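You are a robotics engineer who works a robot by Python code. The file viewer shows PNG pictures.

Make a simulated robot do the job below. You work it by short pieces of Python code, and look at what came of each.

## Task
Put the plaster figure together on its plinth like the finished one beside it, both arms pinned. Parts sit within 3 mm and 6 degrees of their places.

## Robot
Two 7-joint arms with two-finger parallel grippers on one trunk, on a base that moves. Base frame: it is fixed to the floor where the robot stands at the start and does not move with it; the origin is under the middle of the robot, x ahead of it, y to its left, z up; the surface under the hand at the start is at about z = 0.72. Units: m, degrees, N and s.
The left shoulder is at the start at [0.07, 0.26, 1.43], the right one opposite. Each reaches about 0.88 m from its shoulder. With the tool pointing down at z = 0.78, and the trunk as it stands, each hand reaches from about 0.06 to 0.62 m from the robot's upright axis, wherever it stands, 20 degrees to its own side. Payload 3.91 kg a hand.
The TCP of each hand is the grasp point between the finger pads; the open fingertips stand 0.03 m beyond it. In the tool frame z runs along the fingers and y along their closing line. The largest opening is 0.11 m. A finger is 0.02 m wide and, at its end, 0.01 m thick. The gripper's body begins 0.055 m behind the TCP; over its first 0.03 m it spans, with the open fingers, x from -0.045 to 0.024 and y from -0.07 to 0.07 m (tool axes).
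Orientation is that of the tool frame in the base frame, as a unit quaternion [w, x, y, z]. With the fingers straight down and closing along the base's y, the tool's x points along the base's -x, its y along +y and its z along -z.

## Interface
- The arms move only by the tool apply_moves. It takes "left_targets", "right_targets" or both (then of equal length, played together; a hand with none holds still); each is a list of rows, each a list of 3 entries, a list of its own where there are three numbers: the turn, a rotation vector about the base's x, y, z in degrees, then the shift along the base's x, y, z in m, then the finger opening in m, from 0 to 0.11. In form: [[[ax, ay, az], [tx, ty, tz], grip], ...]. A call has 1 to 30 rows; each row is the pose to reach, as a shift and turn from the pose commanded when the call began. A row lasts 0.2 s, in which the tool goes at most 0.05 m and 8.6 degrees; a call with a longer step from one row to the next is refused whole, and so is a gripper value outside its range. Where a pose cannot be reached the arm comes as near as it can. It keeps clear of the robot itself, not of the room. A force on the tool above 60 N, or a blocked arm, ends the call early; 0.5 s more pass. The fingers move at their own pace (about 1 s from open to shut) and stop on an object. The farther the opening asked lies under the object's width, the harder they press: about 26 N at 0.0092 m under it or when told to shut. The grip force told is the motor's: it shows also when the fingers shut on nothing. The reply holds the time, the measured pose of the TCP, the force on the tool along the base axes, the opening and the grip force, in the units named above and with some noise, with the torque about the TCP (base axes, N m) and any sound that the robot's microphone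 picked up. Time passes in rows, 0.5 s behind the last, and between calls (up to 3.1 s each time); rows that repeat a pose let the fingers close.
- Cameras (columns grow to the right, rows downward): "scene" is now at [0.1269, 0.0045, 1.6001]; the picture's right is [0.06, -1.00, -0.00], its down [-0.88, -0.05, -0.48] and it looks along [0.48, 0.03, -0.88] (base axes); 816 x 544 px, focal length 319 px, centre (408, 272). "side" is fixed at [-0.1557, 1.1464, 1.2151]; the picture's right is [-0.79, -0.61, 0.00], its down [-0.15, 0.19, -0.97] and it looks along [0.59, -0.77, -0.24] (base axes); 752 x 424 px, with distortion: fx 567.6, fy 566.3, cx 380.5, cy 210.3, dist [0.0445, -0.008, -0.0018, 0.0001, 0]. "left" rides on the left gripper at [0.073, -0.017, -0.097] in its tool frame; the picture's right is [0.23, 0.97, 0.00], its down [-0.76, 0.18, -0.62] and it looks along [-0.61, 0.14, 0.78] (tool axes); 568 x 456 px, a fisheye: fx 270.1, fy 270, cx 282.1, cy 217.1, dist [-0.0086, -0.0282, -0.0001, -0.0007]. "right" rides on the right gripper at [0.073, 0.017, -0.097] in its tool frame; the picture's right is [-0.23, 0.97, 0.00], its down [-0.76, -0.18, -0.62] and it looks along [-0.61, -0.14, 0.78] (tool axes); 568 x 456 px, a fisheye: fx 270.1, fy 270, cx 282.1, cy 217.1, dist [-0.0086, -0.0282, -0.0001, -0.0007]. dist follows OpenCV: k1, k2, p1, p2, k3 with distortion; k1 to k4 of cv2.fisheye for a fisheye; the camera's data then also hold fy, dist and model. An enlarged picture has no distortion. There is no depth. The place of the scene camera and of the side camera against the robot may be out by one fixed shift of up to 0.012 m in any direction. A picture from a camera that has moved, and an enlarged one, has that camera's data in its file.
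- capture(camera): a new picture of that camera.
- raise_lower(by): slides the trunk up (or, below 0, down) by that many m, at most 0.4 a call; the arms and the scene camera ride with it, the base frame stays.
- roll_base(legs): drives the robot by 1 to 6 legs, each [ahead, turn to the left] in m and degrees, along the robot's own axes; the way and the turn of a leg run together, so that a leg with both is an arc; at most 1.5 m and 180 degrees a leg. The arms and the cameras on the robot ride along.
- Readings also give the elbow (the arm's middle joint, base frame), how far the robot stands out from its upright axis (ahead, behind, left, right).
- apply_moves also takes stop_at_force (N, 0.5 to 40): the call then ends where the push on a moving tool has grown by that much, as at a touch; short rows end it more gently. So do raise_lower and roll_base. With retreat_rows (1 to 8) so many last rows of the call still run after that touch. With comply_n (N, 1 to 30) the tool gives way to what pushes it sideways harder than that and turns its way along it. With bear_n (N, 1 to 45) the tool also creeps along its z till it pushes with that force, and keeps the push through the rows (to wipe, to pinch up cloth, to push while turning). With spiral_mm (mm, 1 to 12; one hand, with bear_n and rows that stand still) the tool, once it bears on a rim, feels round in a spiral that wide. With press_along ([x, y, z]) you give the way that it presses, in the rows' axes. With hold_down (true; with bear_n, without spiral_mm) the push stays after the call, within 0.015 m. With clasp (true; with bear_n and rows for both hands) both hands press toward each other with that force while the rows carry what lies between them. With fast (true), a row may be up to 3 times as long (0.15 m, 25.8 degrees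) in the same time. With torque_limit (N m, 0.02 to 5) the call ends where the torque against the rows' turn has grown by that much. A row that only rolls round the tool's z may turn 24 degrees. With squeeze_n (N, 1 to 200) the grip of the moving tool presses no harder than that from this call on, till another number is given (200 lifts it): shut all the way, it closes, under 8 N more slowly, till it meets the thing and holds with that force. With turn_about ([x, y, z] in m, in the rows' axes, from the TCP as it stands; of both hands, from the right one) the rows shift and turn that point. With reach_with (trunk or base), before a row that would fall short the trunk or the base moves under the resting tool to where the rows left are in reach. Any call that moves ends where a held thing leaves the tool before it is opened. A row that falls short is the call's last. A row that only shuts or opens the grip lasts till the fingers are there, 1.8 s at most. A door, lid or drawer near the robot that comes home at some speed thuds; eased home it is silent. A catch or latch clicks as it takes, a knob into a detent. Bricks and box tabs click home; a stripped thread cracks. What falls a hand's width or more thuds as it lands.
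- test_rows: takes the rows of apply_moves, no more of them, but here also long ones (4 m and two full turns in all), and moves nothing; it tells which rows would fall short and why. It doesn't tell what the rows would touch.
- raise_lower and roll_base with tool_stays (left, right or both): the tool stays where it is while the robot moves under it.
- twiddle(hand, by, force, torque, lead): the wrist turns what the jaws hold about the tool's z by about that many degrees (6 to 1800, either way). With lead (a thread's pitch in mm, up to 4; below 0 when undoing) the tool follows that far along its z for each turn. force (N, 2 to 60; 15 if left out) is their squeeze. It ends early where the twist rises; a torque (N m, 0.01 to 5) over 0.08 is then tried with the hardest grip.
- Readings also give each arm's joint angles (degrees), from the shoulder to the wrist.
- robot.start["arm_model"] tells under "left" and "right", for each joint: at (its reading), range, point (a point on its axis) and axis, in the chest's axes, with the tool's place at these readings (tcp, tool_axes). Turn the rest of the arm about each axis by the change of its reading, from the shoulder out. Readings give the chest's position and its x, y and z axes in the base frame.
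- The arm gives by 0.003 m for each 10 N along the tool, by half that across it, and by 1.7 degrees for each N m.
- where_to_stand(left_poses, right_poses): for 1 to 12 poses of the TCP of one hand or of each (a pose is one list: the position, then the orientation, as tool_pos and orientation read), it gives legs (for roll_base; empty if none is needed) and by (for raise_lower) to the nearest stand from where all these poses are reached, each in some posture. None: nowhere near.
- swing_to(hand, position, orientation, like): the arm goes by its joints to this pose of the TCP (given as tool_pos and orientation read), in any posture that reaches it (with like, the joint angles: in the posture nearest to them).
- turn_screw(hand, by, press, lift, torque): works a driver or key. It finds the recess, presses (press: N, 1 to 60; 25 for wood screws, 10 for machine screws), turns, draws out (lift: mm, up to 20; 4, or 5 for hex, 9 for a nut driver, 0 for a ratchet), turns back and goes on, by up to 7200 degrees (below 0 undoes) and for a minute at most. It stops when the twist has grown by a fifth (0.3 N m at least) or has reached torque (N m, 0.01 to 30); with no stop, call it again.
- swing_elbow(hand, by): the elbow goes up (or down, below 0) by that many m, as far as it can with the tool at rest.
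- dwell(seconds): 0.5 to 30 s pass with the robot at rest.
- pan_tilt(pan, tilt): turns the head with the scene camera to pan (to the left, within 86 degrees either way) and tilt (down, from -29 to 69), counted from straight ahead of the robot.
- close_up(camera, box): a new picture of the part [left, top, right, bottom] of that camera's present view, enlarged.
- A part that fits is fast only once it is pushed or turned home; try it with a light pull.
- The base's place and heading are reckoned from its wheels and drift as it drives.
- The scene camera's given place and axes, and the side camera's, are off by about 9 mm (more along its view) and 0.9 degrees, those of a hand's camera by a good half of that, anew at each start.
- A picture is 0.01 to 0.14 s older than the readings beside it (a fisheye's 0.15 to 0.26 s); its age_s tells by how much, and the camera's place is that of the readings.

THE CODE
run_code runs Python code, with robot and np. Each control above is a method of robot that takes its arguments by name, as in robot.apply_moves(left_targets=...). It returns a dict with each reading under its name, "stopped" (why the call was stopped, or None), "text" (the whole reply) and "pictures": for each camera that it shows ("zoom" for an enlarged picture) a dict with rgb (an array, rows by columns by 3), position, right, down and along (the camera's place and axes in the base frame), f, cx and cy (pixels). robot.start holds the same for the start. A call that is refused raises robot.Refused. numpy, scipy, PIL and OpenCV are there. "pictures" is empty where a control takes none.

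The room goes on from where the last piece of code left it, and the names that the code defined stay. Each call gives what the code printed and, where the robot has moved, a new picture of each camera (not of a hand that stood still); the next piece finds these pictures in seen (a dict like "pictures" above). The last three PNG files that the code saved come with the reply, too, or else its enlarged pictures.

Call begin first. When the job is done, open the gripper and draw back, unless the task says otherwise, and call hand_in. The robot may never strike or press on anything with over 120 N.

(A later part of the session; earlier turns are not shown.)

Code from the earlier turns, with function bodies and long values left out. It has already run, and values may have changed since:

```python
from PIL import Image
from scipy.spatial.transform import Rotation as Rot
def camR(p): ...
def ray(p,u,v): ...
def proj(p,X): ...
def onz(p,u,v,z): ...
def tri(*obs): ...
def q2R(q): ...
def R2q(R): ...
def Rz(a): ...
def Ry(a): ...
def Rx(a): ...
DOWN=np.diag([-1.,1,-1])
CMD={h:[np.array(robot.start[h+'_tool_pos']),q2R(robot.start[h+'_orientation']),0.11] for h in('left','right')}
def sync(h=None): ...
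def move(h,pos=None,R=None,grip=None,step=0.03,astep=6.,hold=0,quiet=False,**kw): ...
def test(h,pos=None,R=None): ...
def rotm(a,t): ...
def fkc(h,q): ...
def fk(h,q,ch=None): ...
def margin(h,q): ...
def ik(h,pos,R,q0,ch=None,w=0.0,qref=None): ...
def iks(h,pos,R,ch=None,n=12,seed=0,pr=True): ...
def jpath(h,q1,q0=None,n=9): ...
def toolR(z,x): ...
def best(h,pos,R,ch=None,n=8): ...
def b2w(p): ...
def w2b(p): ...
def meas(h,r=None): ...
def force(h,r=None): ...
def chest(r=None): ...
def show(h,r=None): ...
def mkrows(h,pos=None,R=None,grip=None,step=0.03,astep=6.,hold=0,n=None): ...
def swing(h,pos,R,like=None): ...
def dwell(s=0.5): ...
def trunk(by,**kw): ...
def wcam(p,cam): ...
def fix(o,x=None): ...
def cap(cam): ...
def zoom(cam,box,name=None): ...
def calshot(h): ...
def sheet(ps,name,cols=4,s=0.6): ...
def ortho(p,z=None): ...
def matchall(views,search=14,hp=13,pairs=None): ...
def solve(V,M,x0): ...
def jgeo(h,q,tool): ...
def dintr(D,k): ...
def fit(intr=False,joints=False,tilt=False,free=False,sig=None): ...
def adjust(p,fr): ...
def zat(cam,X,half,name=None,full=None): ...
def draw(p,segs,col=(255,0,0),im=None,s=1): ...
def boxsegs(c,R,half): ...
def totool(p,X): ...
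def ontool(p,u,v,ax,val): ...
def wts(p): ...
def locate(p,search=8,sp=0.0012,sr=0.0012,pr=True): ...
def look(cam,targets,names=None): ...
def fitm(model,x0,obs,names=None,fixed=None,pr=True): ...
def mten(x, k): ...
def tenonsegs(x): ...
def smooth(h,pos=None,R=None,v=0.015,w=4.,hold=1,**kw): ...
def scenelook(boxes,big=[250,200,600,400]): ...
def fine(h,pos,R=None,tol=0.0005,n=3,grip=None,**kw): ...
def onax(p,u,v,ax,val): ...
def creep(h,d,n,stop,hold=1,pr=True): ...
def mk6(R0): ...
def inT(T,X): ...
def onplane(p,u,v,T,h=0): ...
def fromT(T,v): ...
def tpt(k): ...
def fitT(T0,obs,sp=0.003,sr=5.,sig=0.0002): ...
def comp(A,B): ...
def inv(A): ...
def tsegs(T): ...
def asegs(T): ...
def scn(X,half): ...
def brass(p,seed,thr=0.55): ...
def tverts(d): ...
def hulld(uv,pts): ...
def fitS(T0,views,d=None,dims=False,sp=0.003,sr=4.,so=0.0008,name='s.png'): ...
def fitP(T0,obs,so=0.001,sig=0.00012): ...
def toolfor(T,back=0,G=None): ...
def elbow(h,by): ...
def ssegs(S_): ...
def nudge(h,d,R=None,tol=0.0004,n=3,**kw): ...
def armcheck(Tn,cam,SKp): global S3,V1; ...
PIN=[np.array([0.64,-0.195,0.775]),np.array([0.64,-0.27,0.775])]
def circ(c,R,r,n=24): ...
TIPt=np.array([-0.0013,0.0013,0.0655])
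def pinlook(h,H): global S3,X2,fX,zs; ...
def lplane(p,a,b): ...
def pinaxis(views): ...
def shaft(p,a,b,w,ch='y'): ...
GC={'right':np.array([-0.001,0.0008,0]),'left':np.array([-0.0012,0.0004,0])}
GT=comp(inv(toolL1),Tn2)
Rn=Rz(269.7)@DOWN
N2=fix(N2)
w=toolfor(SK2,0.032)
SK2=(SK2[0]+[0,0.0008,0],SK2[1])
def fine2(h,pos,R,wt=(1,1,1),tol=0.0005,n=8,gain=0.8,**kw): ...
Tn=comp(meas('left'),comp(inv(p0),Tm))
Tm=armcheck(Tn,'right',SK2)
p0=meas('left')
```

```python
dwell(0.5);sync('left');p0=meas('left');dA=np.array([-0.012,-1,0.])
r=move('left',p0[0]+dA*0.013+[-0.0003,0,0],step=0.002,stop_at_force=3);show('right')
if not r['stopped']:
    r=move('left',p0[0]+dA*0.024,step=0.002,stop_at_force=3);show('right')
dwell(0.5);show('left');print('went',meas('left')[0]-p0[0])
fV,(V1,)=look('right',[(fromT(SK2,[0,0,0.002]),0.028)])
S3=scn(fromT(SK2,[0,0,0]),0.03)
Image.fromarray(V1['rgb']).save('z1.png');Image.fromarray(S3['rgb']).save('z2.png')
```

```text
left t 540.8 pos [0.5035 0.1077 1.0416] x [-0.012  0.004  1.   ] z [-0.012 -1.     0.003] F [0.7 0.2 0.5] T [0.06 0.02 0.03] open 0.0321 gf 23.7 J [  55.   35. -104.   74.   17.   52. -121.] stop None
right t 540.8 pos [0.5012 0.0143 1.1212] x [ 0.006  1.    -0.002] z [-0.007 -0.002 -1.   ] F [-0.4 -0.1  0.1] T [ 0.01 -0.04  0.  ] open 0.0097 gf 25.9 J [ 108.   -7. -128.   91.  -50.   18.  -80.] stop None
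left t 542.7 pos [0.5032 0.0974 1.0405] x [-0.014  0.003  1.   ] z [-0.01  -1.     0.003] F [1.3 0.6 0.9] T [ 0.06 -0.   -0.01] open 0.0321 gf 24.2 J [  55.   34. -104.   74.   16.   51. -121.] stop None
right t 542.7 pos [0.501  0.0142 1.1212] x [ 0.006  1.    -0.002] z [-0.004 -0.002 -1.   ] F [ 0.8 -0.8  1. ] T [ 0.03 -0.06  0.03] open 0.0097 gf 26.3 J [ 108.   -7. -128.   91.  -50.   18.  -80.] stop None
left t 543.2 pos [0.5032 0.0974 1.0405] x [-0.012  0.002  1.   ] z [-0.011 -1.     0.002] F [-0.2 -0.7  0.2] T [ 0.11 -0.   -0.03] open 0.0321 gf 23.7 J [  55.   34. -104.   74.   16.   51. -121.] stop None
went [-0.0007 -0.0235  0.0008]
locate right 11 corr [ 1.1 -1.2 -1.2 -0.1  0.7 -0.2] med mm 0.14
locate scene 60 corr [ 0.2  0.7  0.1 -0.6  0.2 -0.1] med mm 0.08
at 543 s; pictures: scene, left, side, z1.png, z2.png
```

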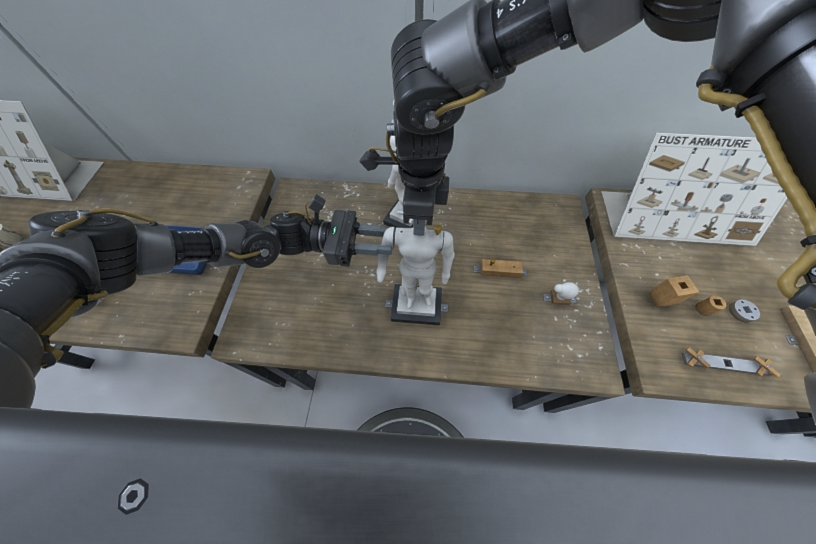

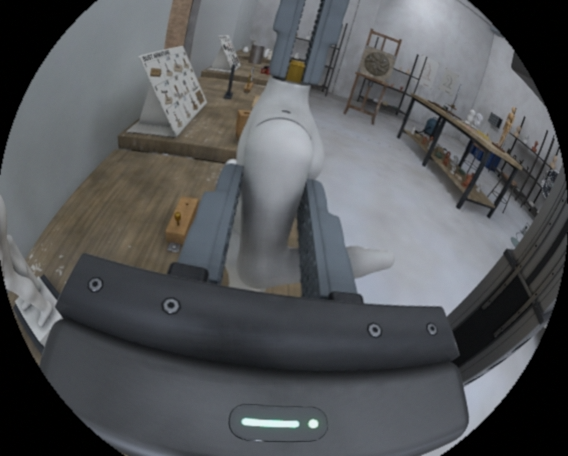

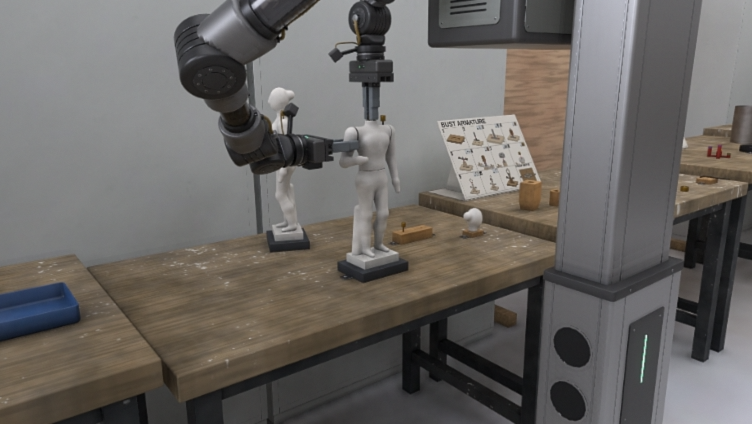

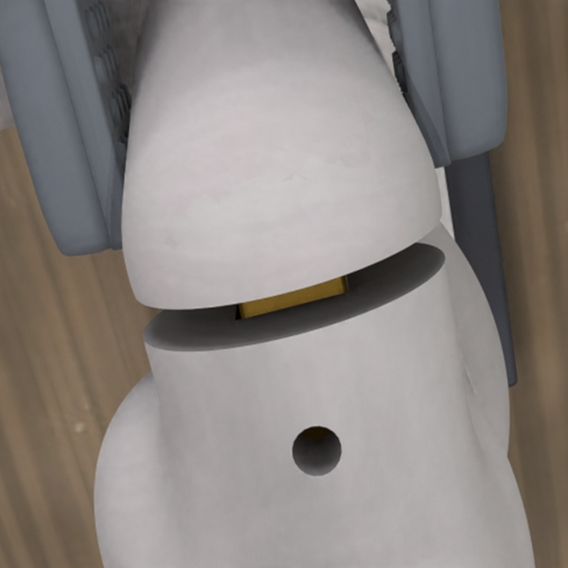

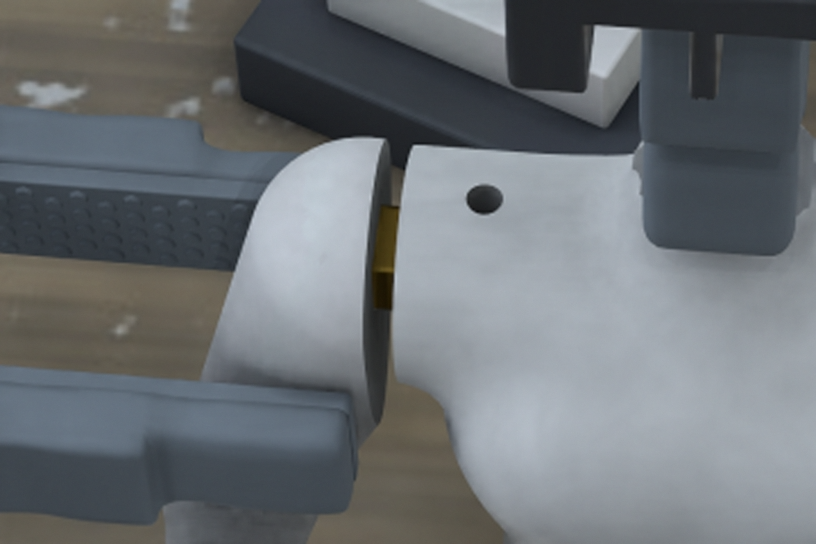

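```python
creep('left',[0,-0.0012,0],8,lambda F,p:F[1]>3,hold=2)
dwell(0.6);show('right');show('left')
fV,(V1,)=look('right',[(fromT(SK2,[0,0,0.002]),0.028)])
S3=scn(fromT(SK2,[0,0,0]),0.03)
Image.fromarray(V1['rgb']).save('z1.png');Image.fromarray(S3['rgb']).save('z2.png')
```

```text
0 [0.5031 0.0969 1.0405] [ 1.2  0.7 -0.2] [0.06 0.01 0.03] cmd [0.5037 0.0957 1.0397]
1 [0.5033 0.0955 1.0415] [-0.1  0.6 -0.9] [ 0.09 -0.01 -0.01] cmd [0.5037 0.0945 1.0397]
2 [0.5041 0.0939 1.0399] [-0.5  1.8  0.1] [ 0.07 -0.   -0.05] cmd [0.5037 0.0933 1.0397]
3 [0.5044 0.0935 1.0401] [-0.9  1.8  0.2] [ 0.07 -0.01 -0.09] cmd [0.5037 0.0921 1.0397]
4 [0.5052 0.0927 1.0397] [-1.5  3.5  0.6] [-0.02 -0.01 -0.06] cmd [0.5037 0.0909 1.0397]
right t 547.6 pos [0.5009 0.014  1.1213] x [ 0.009  1.    -0.002] z [-0.004 -0.002 -1.   ] F [ 1.  -2.7  0.2] T [ 0.07 -0.06 -0.07] open 0.0097 gf 26.1 J [ 108.   -7. -128.   91.  -50.   18.  -80.] stop None
left t 547.6 pos [0.5052 0.0927 1.0397] x [-0.01   0.006  1.   ] z [-0.016 -1.     0.006] F [-1.3  3.   0.5] T [ 0.    0.   -0.03] open 0.0321 gf 24.0 J [  55.   33. -104.   74.   16.   51. -121.] stop None
locate right 11 corr [ 0.4 -1.6 -1.2 -0.3  1.2 -0.8] med mm 0.15
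locate scene 63 corr [ 0.1  0.7  0.1 -0.6  0.  -0. ] med mm 0.08
at 548 s; pictures: scene, left, side, z1.png, z2.png
```

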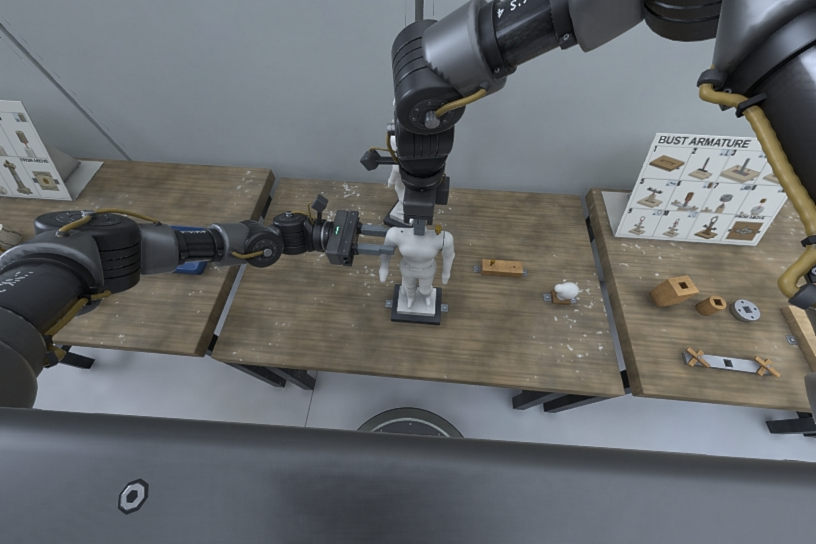

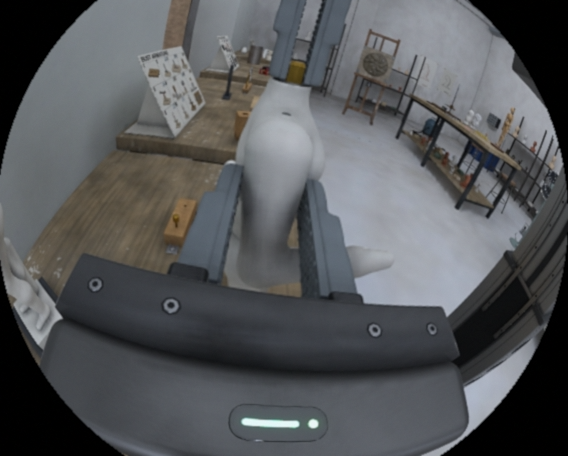

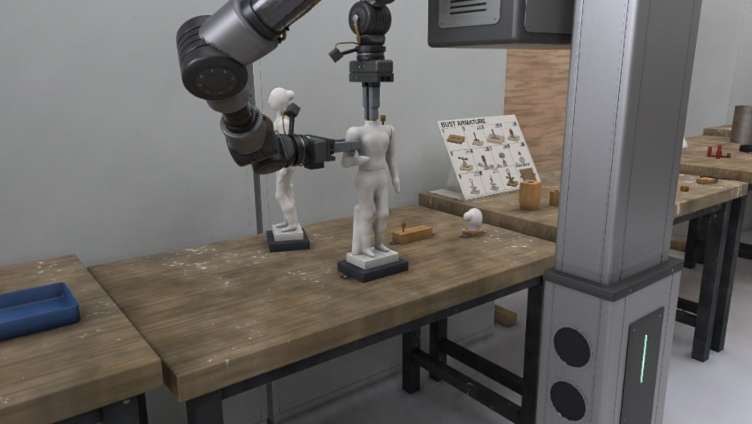

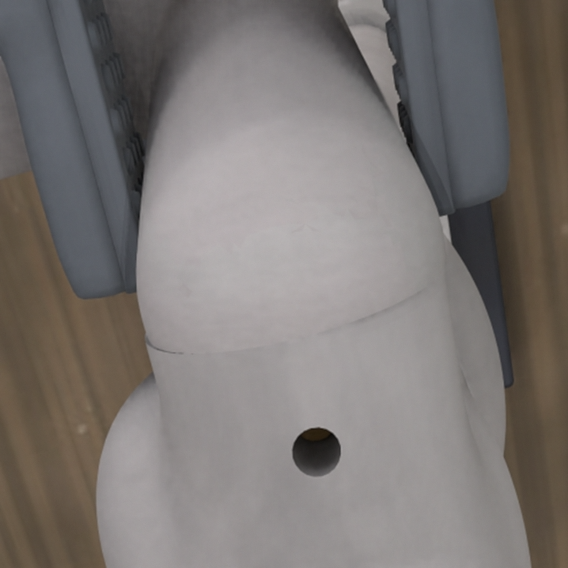

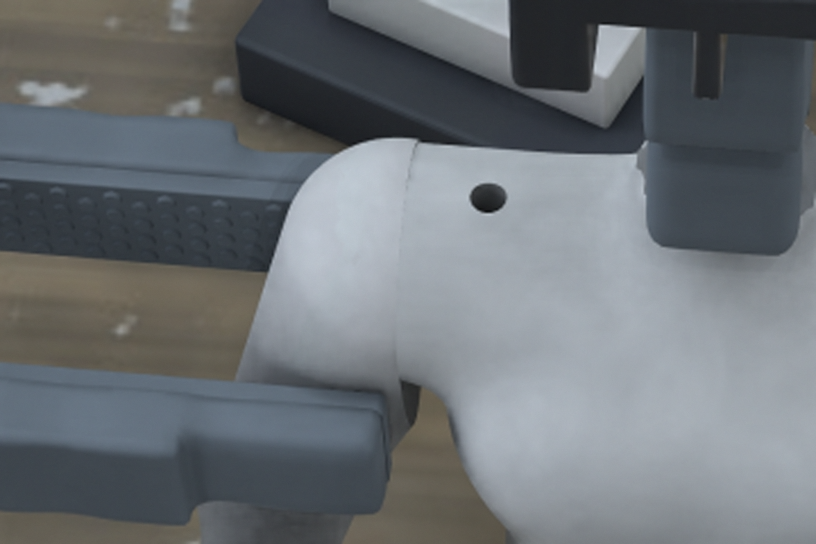

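```python
show('left'); show('right'); print(CMD)
```

```text
left t 547.6 pos [0.5052 0.0927 1.0397] x [-0.01   0.006  1.   ] z [-0.016 -1.     0.006] F [-1.3  3.   0.5] T [ 0.    0.   -0.03] open 0.0321 gf 24.0 J [  55.   33. -104.   74.   16.   51. -121.] stop None
right t 547.6 pos [0.5009 0.014  1.1213] x [ 0.009  1.    -0.002] z [-0.004 -0.002 -1.   ] F [ 1.  -2.7  0.2] T [ 0.07 -0.06 -0.07] open 0.0097 gf 26.1 J [ 108.   -7. -128.   91.  -50.   18.  -80.] stop None
{'left': [array([0.5037, 0.0909, 1.0397]), array([[-0.0138, -0.9998, -0.0121],
       [ 0.0053,  0.0121, -0.9999],
       [ 0.9999, -0.0138,  0.0052]]), 0.0], 'right': [array([0.5012, 0.0143, 1.1227]), array([[ 0.0052,  1.    ,  0.    ],
       [ 1.    , -0.0052,  0.    ],
       [ 0.    ,  0.    , -1.    ]]), 0.0]}
at 548 s; pictures: none, as the robot has not moved
```

```python
creep('left',[0,0.0005,0],4,lambda F,p:F[1]<1.0)
dwell(0.6);show('left');show('right')
move('left',grip=0.05,hold=3);dwell(0.6);show('left');show('right')
S1=scn(np.array([0.50,0.04,1.06]),0.06);Image.fromarray(S1['rgb']).save('z1.png')
```

```text
0 [0.5052 0.0927 1.0397] [-1.7  3.1  0. ] [-0.01 -0.03 -0.02] cmd [0.5037 0.0914 1.0397]
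1 [0.5049 0.0928 1.0397] [0.1 1.4 0.2] [0.09 0.01 0.01] cmd [0.5037 0.0919 1.0397]
2 [0.5048 0.0929 1.0397] [-0.4  0.9  0.4] [0.08 0.03 0.  ] cmd [0.5037 0.0924 1.0397]
left t 549.7 pos [0.5048 0.0929 1.0397] x [-0.008  0.003  1.   ] z [-0.015 -1.     0.003] F [ 0.8 -0.5 -0.3] T [0.09 0.   0.02] open 0.0321 gf 23.7 J [  55.   33. -104.   74.   16.   50. -121.] stop None
right t 549.7 pos [0.5008 0.0142 1.1212] x [ 0.008  1.    -0.002] z [-0.004 -0.002 -1.   ] F [ 0.8 -1.4  0.9] T [-0.02 -0.1   0.04] open 0.0097 gf 26.0 J [ 108.   -7. -128.   91.  -50.   18.  -80.] stop None
left t 550.9 pos [0.5034 0.0919 1.0415] x [-0.008  0.003  1.   ] z [-0.013 -1.     0.003] F [ 0.6  0.2 -0.7] T [0.02 0.01 0.  ] open 0.0496 gf 0.1 J [  55.   33. -104.   74.   16.   50. -121.] stop None
left t 551.5 pos [0.5034 0.0919 1.0414] x [-0.007  0.002  1.   ] z [-0.014 -1.     0.002] F [-0.2  0.5 -0.3] T [-0.02  0.   -0.02] open 0.0496 gf 0.0 J [  55.   33. -104.   74.   16.   50. -121.] stop None
right t 551.5 pos [0.5009 0.0143 1.1212] x [ 0.005  1.    -0.002] z [-0.004 -0.002 -1.   ] F [ 0.8 -0.5  0.7] T [-0.03 -0.07  0.02] open 0.0097 gf 26.1 J [ 108.   -7. -128.   91.  -50.   18.  -80.] stop None
locate scene 65 corr [ 0.2  0.8  0.2 -0.6  0.2 -0.1] med mm 0.08
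at 552 s; pictures: scene, left, side, z1.png
```

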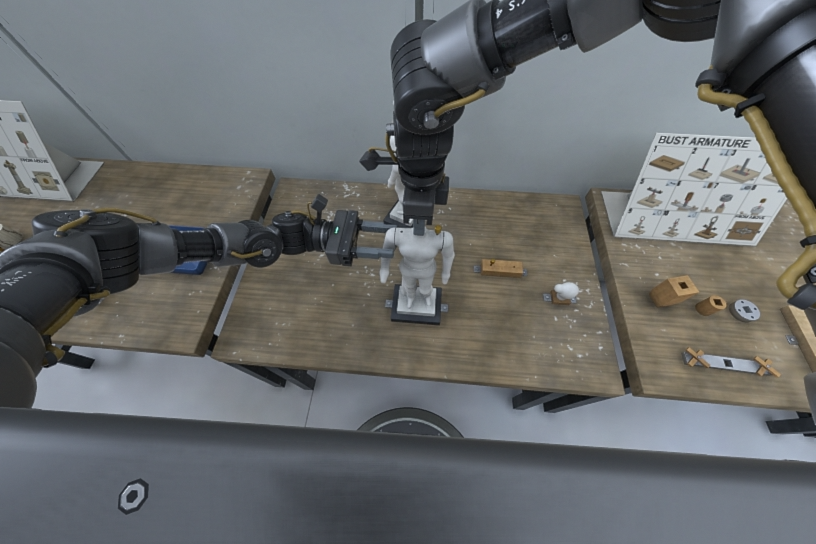

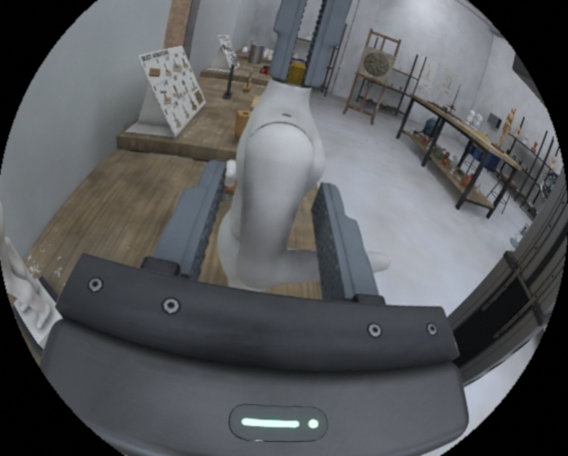

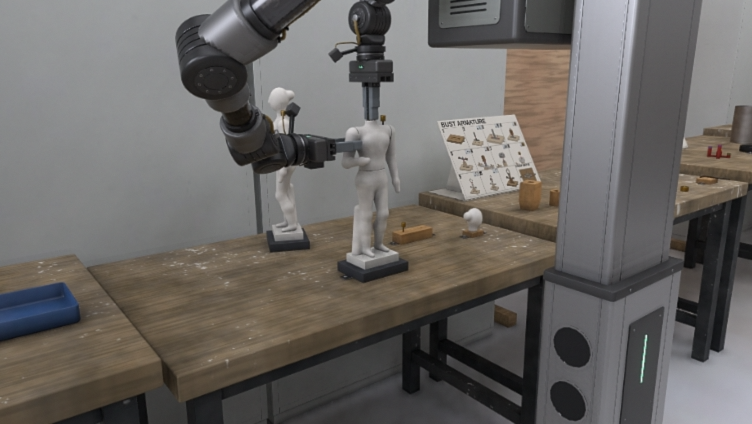

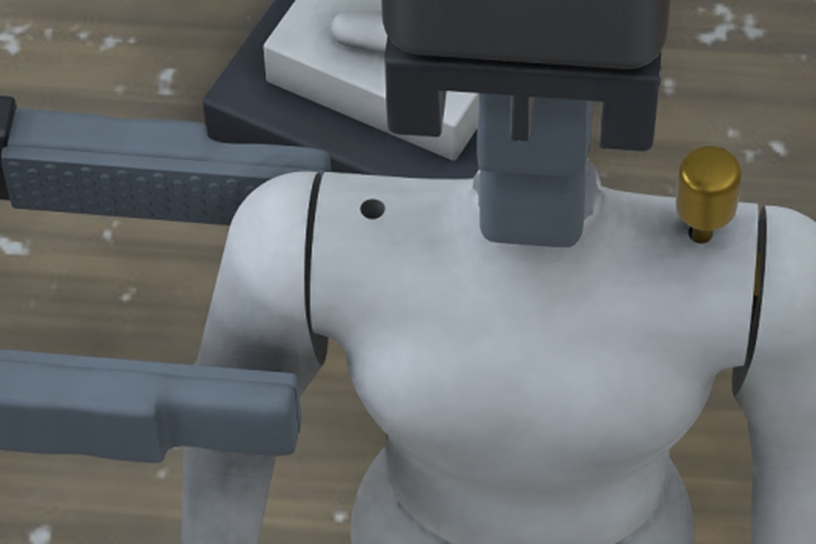

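```python
sync('left');p,R=meas('left')
move('left',p+[0,0.025,0.002],grip=0.056,step=0.005,stop_at_force=3)
move('left',p+[0,0.09,0.015],step=0.015)
move('right',grip=0.035,hold=3);dwell(0.6);sync('right');p,R=meas('right')
move('right',[p[0],p[1],1.185],step=0.01,hold=1)
S1=scn(np.array([0.50,0.013,1.06]),0.07);Image.fromarray(S1['rgb']).save('z1.png')
fX,(X2,)=look('right',[(np.array([0.5025,0.047,1.08]),0.02)]);Image.fromarray(X2['rgb']).save('z2.png')
fL,(XL,)=look('left',[(np.array([0.5025,0.047,1.08]),0.02)]);Image.fromarray(XL['rgb']).save('z3.png')
```

```text
left t 553.5 pos [0.504  0.1174 1.0435] x [-0.008  0.004  1.   ] z [-0.016 -1.     0.004] F [-0.2  0.4 -0.8] T [-0.02 -0.01 -0.01] open 0.056 gf 0.0 J [  55.   36. -104.   74.   16.   53. -121.] stop None
left t 554.9 pos [0.5045 0.1827 1.0567] x [-0.007  0.002  1.   ] z [-0.012 -1.     0.002] F [0.5 0.1 0.5] T [-0.01 -0.01  0.03] open 0.056 gf 0.1 J [  56.   42. -104.   74.   17.   59. -120.] stop None
right t 556.3 pos [0.501  0.0145 1.121 ] x [ 0.005  1.    -0.002] z [-0.004 -0.002 -1.   ] F [0.3 0.2 0.3] T [-0.01  0.02 -0.03] open 0.0345 gf 0.1 J [ 108.   -7. -128.   91.  -50.   18.  -80.] stop None
right t 558.7 pos [0.5006 0.0145 1.1861] x [ 0.005  1.    -0.002] z [-0.004 -0.002 -1.   ] F [-0.3 -0.2 -0.4] T [ 0.03 -0.04  0.  ] open 0.0345 gf 0.1 J [ 115.   -5. -124.   94.  -53.   23.  -79.] stop None
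locate scene 76 corr [-0.   0.5  0.  -0.4 -0.1 -0. ] med mm 0.09
locate right 10 corr [ 1.7 -0.8 -1.7 -0.2 -0.4 -0.3] med mm 0.15
locate: few 1
at 559 s; pictures: scene, right, left, side, z1.png, z2.png, z3.png
```

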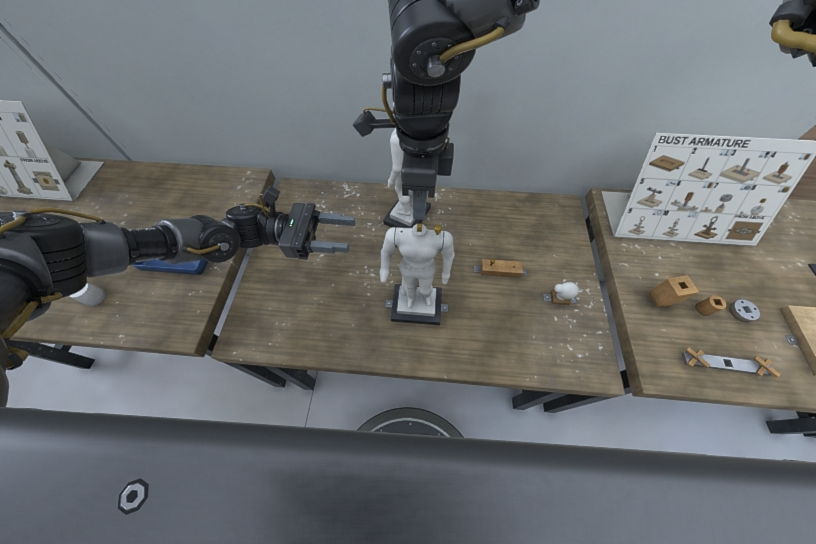

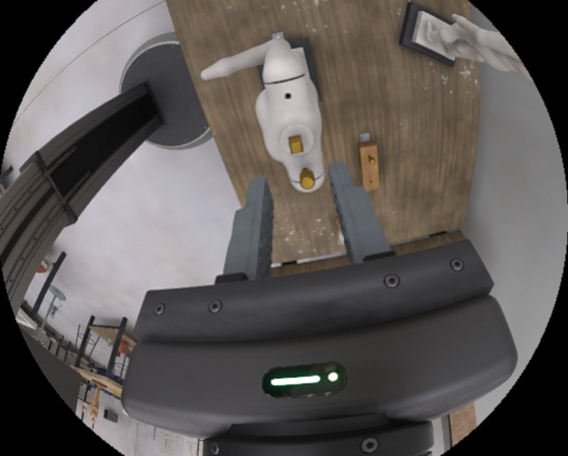

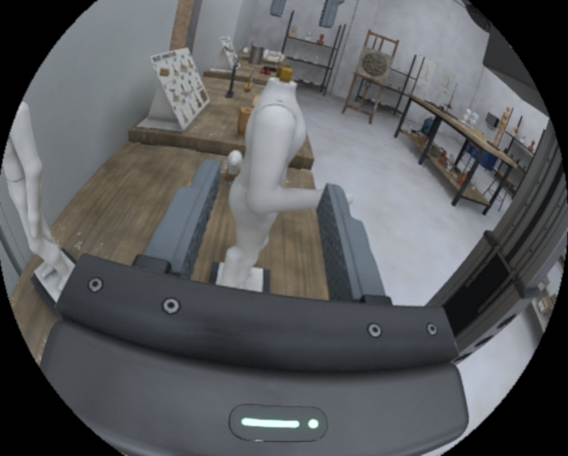

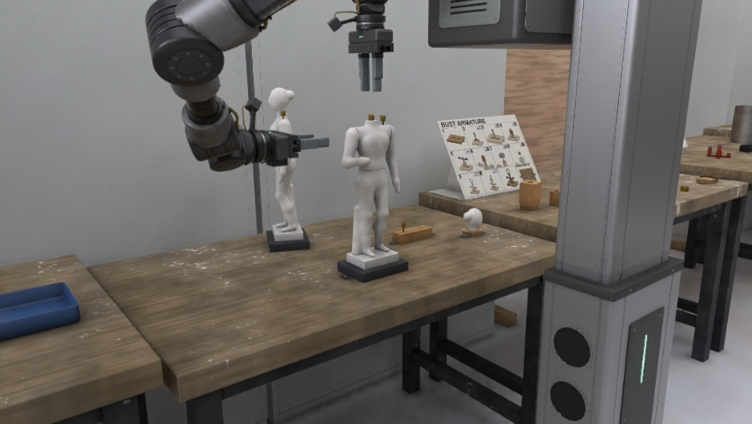

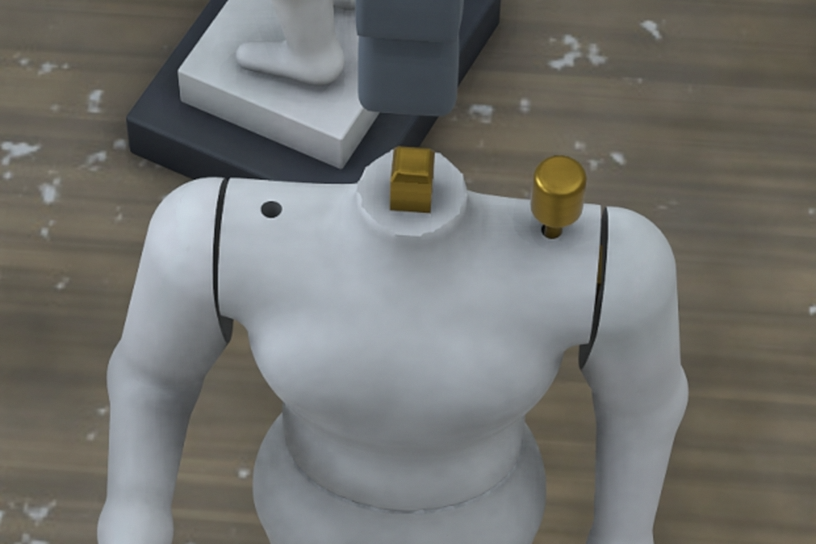

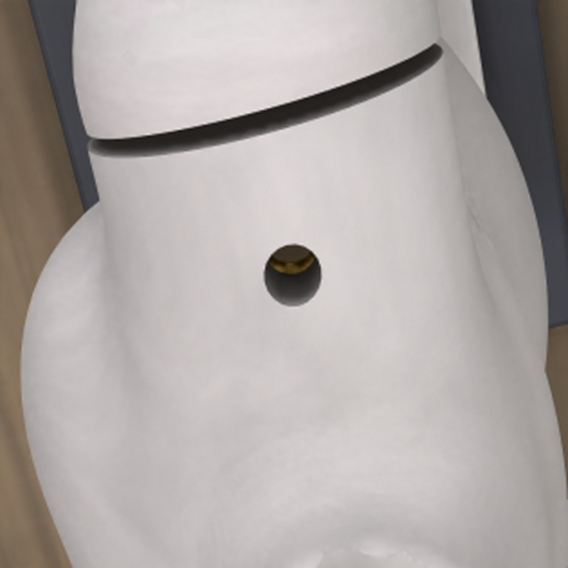

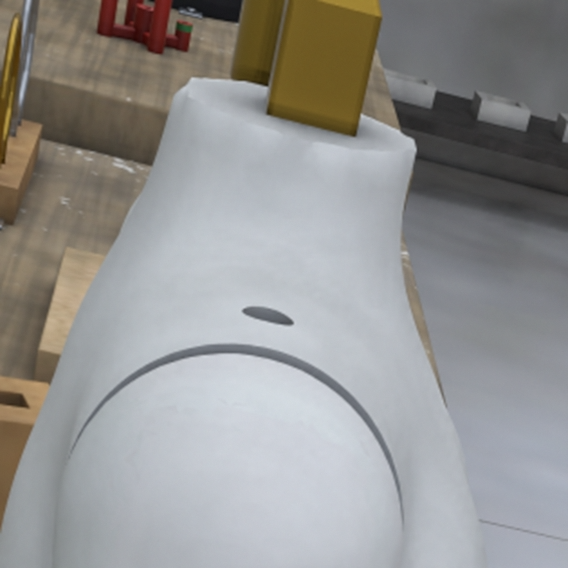

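```python
Hh,e=tri((X2,293,275),(S1,271.5,209));print(Hh,e)
print(tri((X2,293,275),(S1,271.5,209),(XL,268,315)))
p,R=meas('right');c=np.array(fX['position']);print(c,p)
move('right',p+[Hh[0]-c[0],Hh[1]-c[1],-0.015],step=0.01,hold=2);dwell(0.5)
fX,(X3,)=look('right',[(Hh,0.012)]);Image.fromarray(np.clip(X3['rgb'].astype(float)*1.3,0,255).astype(np.uint8)).save('z2.png');print(X3['position'])
```

```text
[0.5038 0.0481 1.0779] [0. 0.]
(array([0.5037, 0.0481, 1.078 ]), array([0.0001, 0.0001, 0.0001]))
[0.5116 0.099  1.2927] [0.5006 0.0145 1.1861]
right t 560.4 pos [ 0.4935 -0.0374  1.1726] x [0.005 1.    0.001] z [-0.004  0.001 -1.   ] F [ 0.1 -0.5 -0.3] T [-0.    0.01  0.01] open 0.0345 gf 0.1 J [ 115.    2. -125.  102.  -52.   18.  -80.] stop None
locate right 8 corr [ 0.6 -0.3 -0.6 -0.   0.  -0.1] med mm 0.19
[0.504  0.0469 1.2793]
at 561 s; pictures: scene, right, side, z2.png
```

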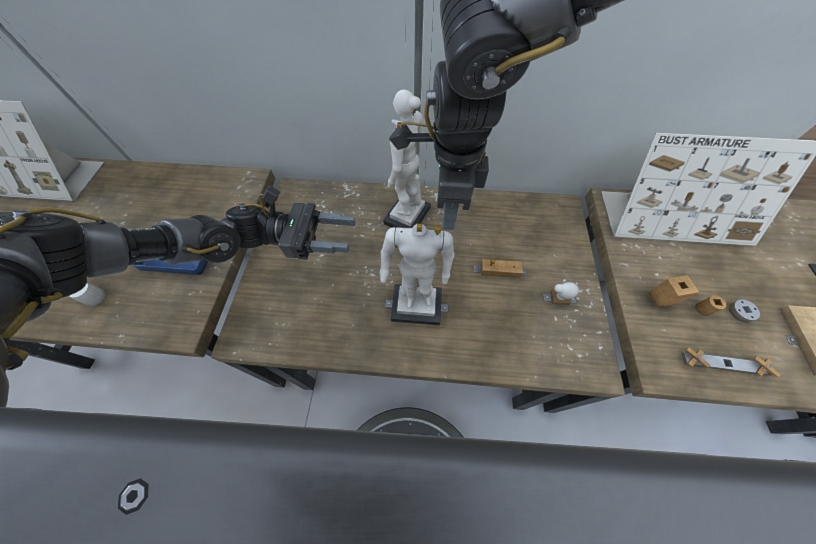

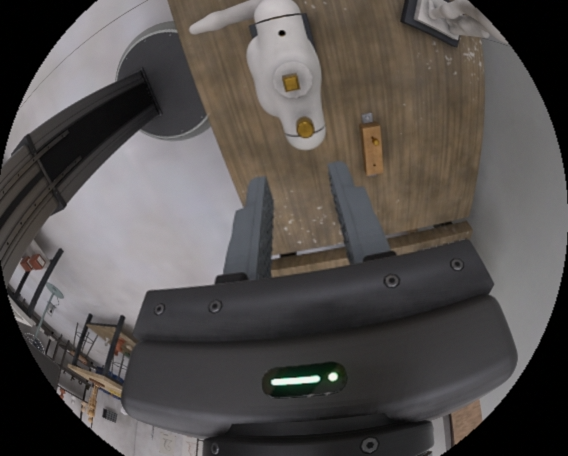

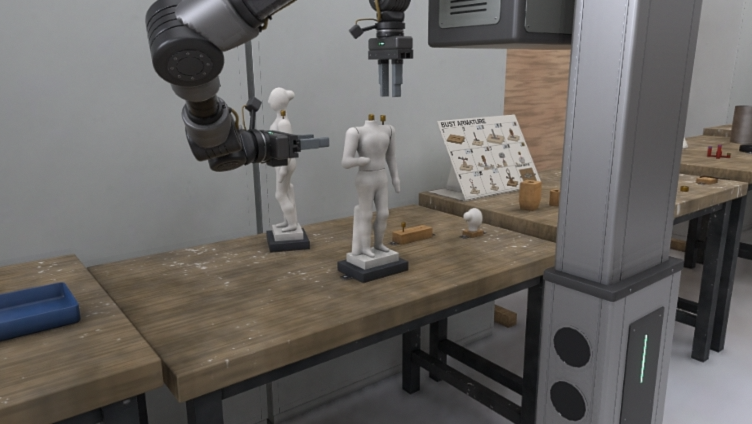

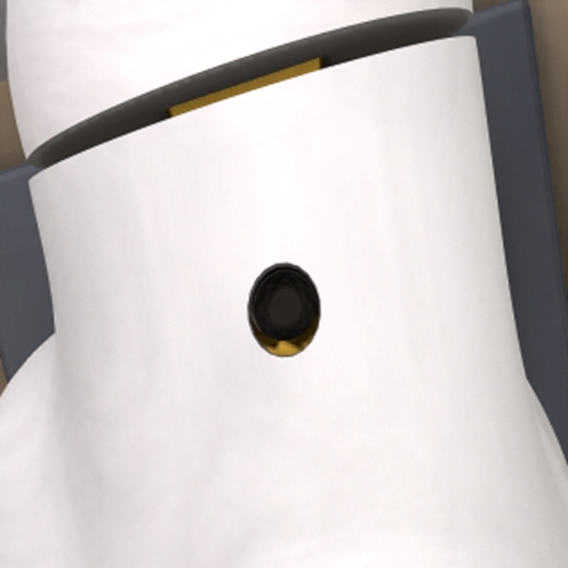

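```python
print(PIN, TIPt, GC)
move('left',[0.50,0.26,1.09],step=0.03)
R270=Rz(270)@DOWN
move('right',[0.53,-0.20,1.18],R270)
print(test('right',[0.60,-0.22,1.0],R270))
```

```text
[array([ 0.64 , -0.195,  0.775]), array([ 0.64 , -0.27 ,  0.775])] [-0.0013  0.0013  0.0655] {'right': array([-0.001 ,  0.0008,  0.    ]), 'left': array([-0.0012,  0.0004,  0.    ])}
left t 562.1 pos [0.4999 0.2601 1.0876] x [-0.008  0.003  1.   ] z [-0.013 -1.     0.003] F [-0.3  0.5  0. ] T [-0.01  0.03  0.  ] open 0.056 gf 0.0 J [  58.   50. -102.   75.   16.   67. -117.] stop None
right t 563.9 pos [ 0.5313 -0.2018  1.1808] x [-0.001  1.     0.005] z [-0.004  0.005 -1.   ] F [0.6 0.2 0.3] T [-0.02 -0.01 -0.04] open 0.0345 gf 0.1 J [ 114.   25. -126.  104.  -60.   15. -102.] stop None
every row is in reach
{'stopped': None, 'text': 'every row is in reach', 'every row is in reach': '', 'pictures': {}}
at 564 s; pictures: scene, right, left, side
```

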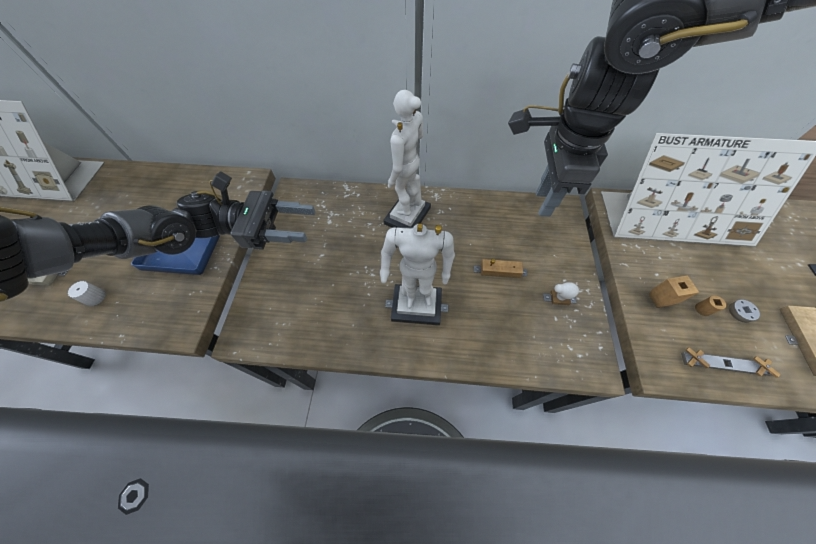

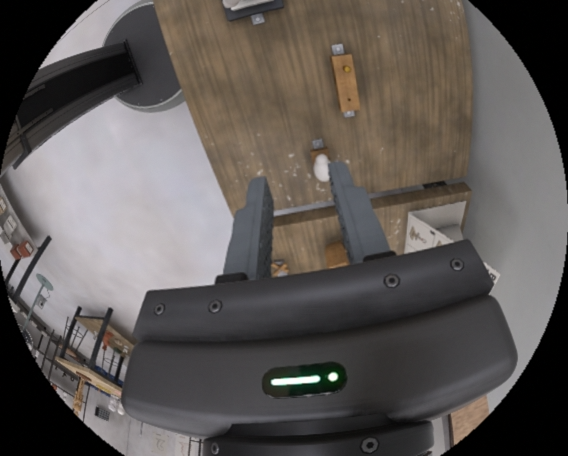

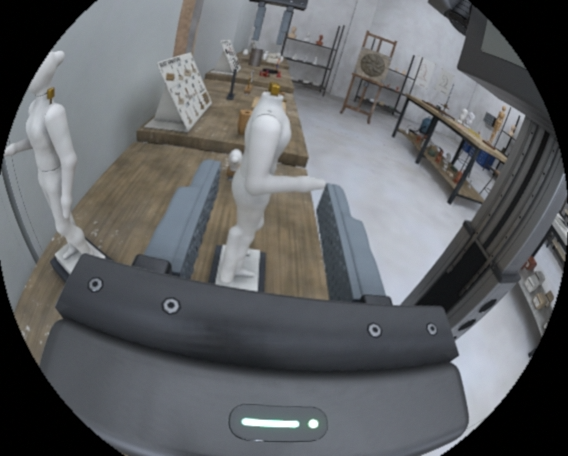

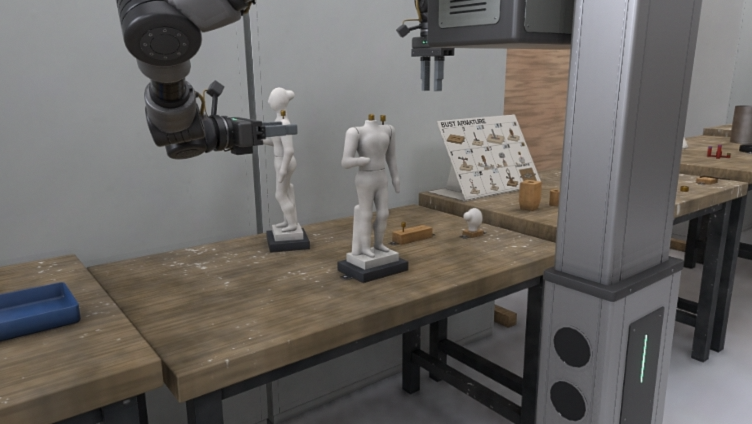

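```python
move('right',[0.60,-0.25,1.01],R270)
trunk(-0.14,stop_at_force=10) if False else trunk(-0.14)
show('right');show('left')
f1,(Z1,)=look('right',[(np.array([0.641,-0.195,0.765]),0.022)]);Image.fromarray(Z1['rgb']).save('z1.png')
print(test('right',[0.641,-0.195,0.794],R270)['text'])
```

```text
right t 565.8 pos [ 0.5985 -0.2501  1.0135] x [-0.001  1.     0.005] z [-0.004  0.005 -1.   ] F [ 0.8 -0.2  0.9] T [ 0.01  0.   -0.01] open 0.0345 gf 0.0 J [  91.   23. -128.   75.  -54.   10. -123.] stop None
chest [0.001  0.002  1.2831] None
right t 568.6 pos [ 0.5998 -0.2498  0.873 ] x [-0.001  1.     0.005] z [-0.004  0.005 -1.   ] F [ 0.7  0.3 -0.7] T [ 0.03 -0.04  0.  ] open 0.0345 gf 0.1 J [  90.   23. -127.   74.  -54.   10. -124.] stop None
left t 568.6 pos [0.5001 0.2604 0.9484] x [-0.008  0.003  1.   ] z [-0.013 -1.     0.003] F [0.  0.2 0. ] T [ 0.03 -0.02  0.  ] open 0.056 gf 0.1 J [  59.   50. -105.   74.   20.   67. -114.] stop None
locate right 11 corr [ 1.4  0.5  0.8 -0.9 -1.   1.8] med mm 0.17
every row is in reach
every row is in reach
at 569 s; pictures: scene, right, left, side, z1.png
```

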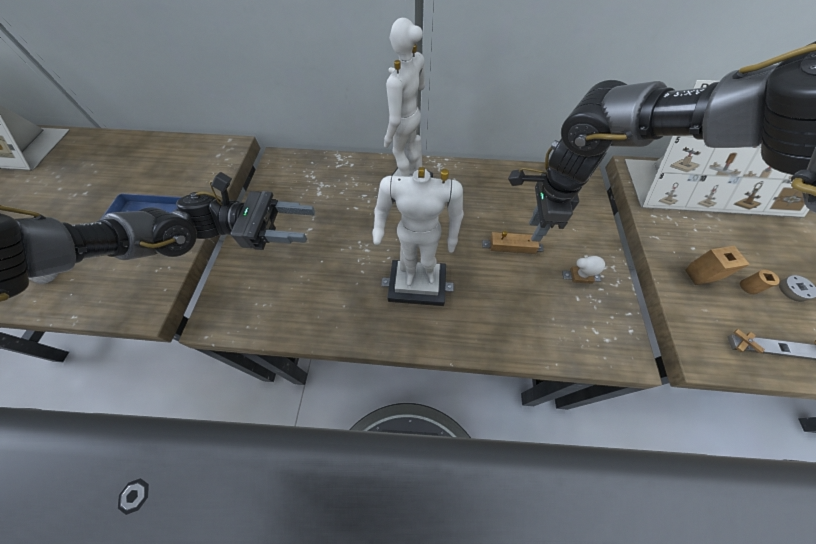

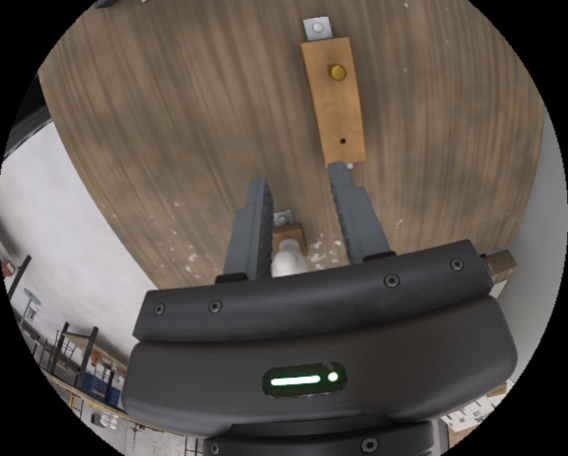

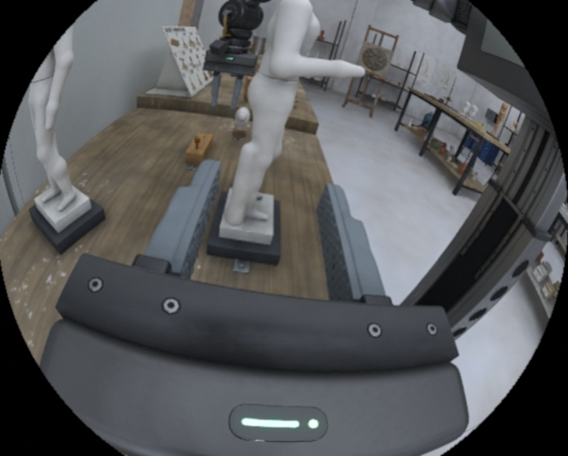

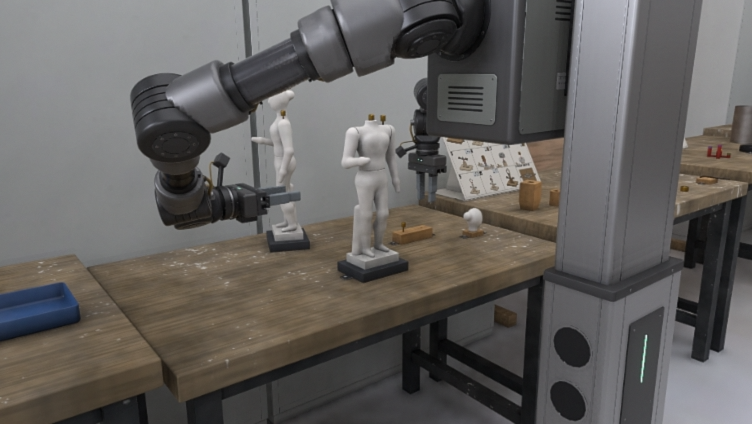

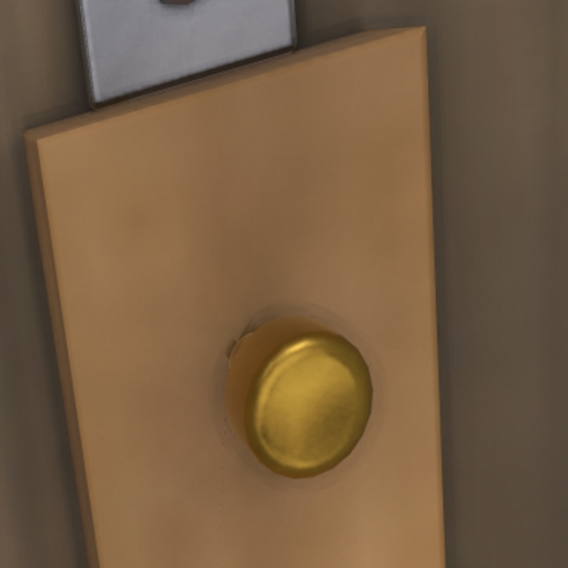

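```python
K0=onz(Z1,310,403,0.7785);print(K0)
move('right',[K0[0]-0.001,K0[1]+0.001,0.83],R270,grip=0.026,step=0.015,hold=2);dwell(0.5)
f2,(Z2,)=look('right',[(K0-[0,0,0.012],0.022)]);Image.fromarray(Z2['rgb']).save('z1.png')
Z3=scn(K0-[0,0,0.01],0.03);Image.fromarray(Z3['rgb']).save('z2.png')
im=draw(Z2,circ(K0,0.006)) if False else None
print(proj(Z2,K0),proj(Z3,K0))
```

```text
[ 0.6426 -0.2016  0.7785]
right t 570.4 pos [ 0.6394 -0.2018  0.8295] x [-0.002  1.    -0.002] z [ 0.003 -0.002 -1.   ] F [0.3 0.4 0.7] T [ 0.01 -0.01 -0.03] open 0.0256 gf 0.1 J [  82.   11. -126.   51.  -55.   16. -130.] stop None
locate right 9 corr [ 0.6 -0.8 -0.8 -0.2  0.4  1.1] med mm 0.16
locate scene 71 corr [-0.1  0.8  0.3 -0.4 -0.2 -0.1] med mm 0.1
[[287.4202 360.3841]] [[422.6721 241.4852]]
at 571 s; pictures: scene, right, side, z1.png, z2.png
```

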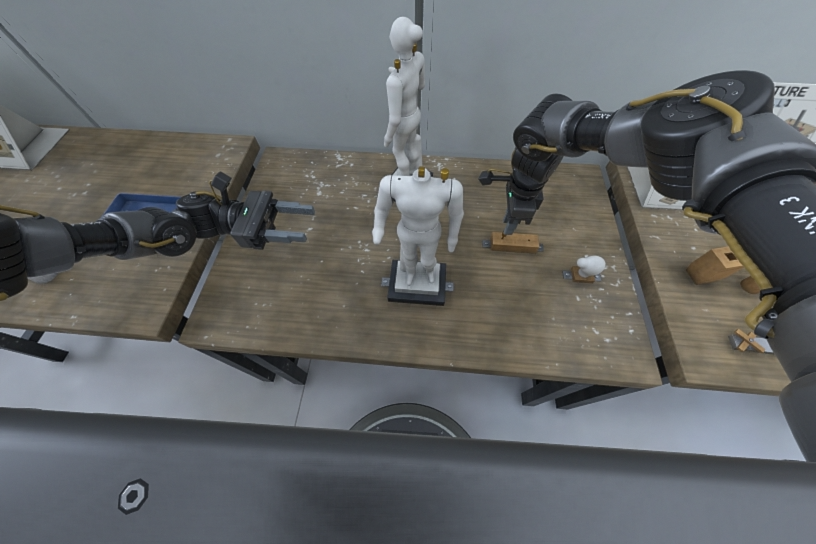

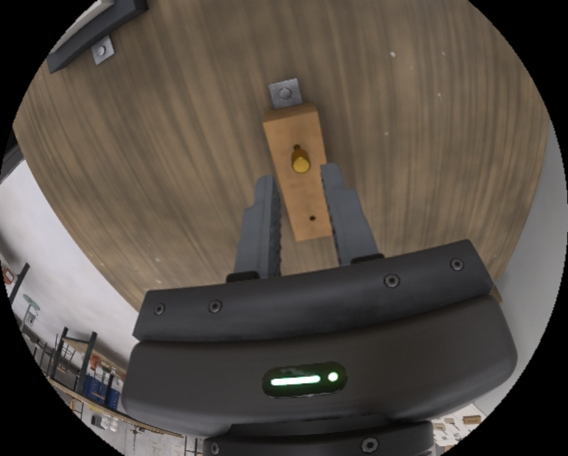

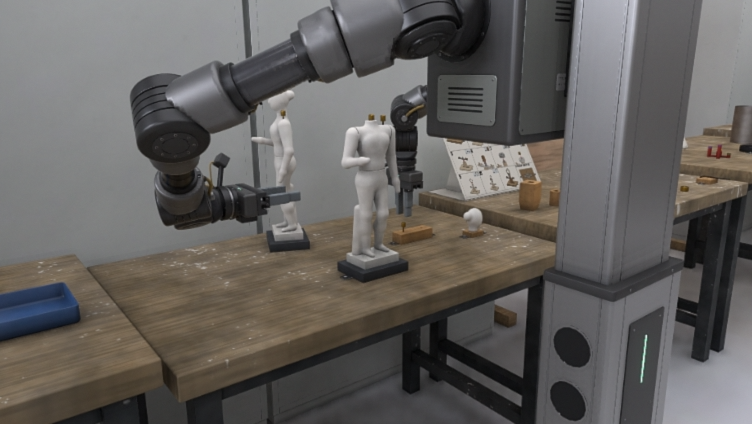

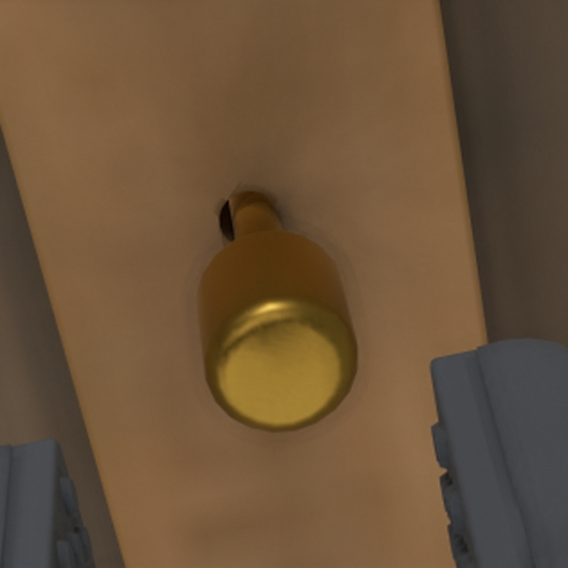

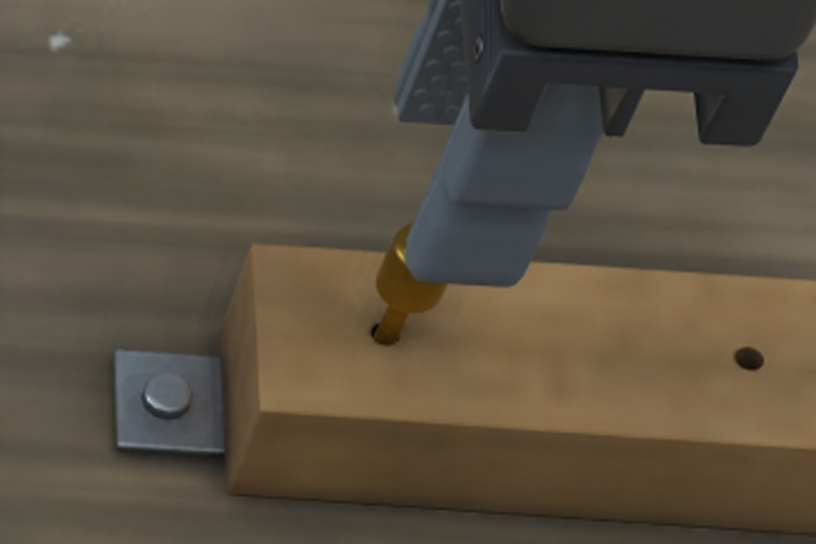

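```python
K,e=tri((Z1,310,403),(Z2,280,372));print('top',K,e)
Hb,e=tri((Z2,249,218),(Z3,385,334));print('hole',Hb,e)
from scipy.optimize import least_squares
def knobsegs(K,ax):
    ax=ax/np.linalg.norm(ax);R=Rot.align_vectors([ax],[[0,0,1]])[0].as_matrix()
    s=circ(K-ax*0.0012,R,0.006)+circ(K-ax*0.0125,R,0.006)+circ(K-ax*0.0135,R,0.002)+circ(K-ax*0.022,R,0.002)+circ(K,R,0.0046)
    return s
ax=K-Hb;print(ax/np.linalg.norm(ax))
ims=[draw(z,knobsegs(K,np.array([0,0,1.]))+circ(Hb,np.eye(3),0.0024)) for z in (Z1,Z2,Z3)]
Image.fromarray(np.hstack([ims[0][:544],ims[1][:544],ims[2][:,200:650]])).save('s.png')
```

```text
top [ 0.642  -0.201   0.7813] [0.0001 0.0001]
hole [ 0.6408 -0.2012  0.7507] [0. 0.]
[0.038  0.008  0.9992]
at 571 s; pictures: s.png
```

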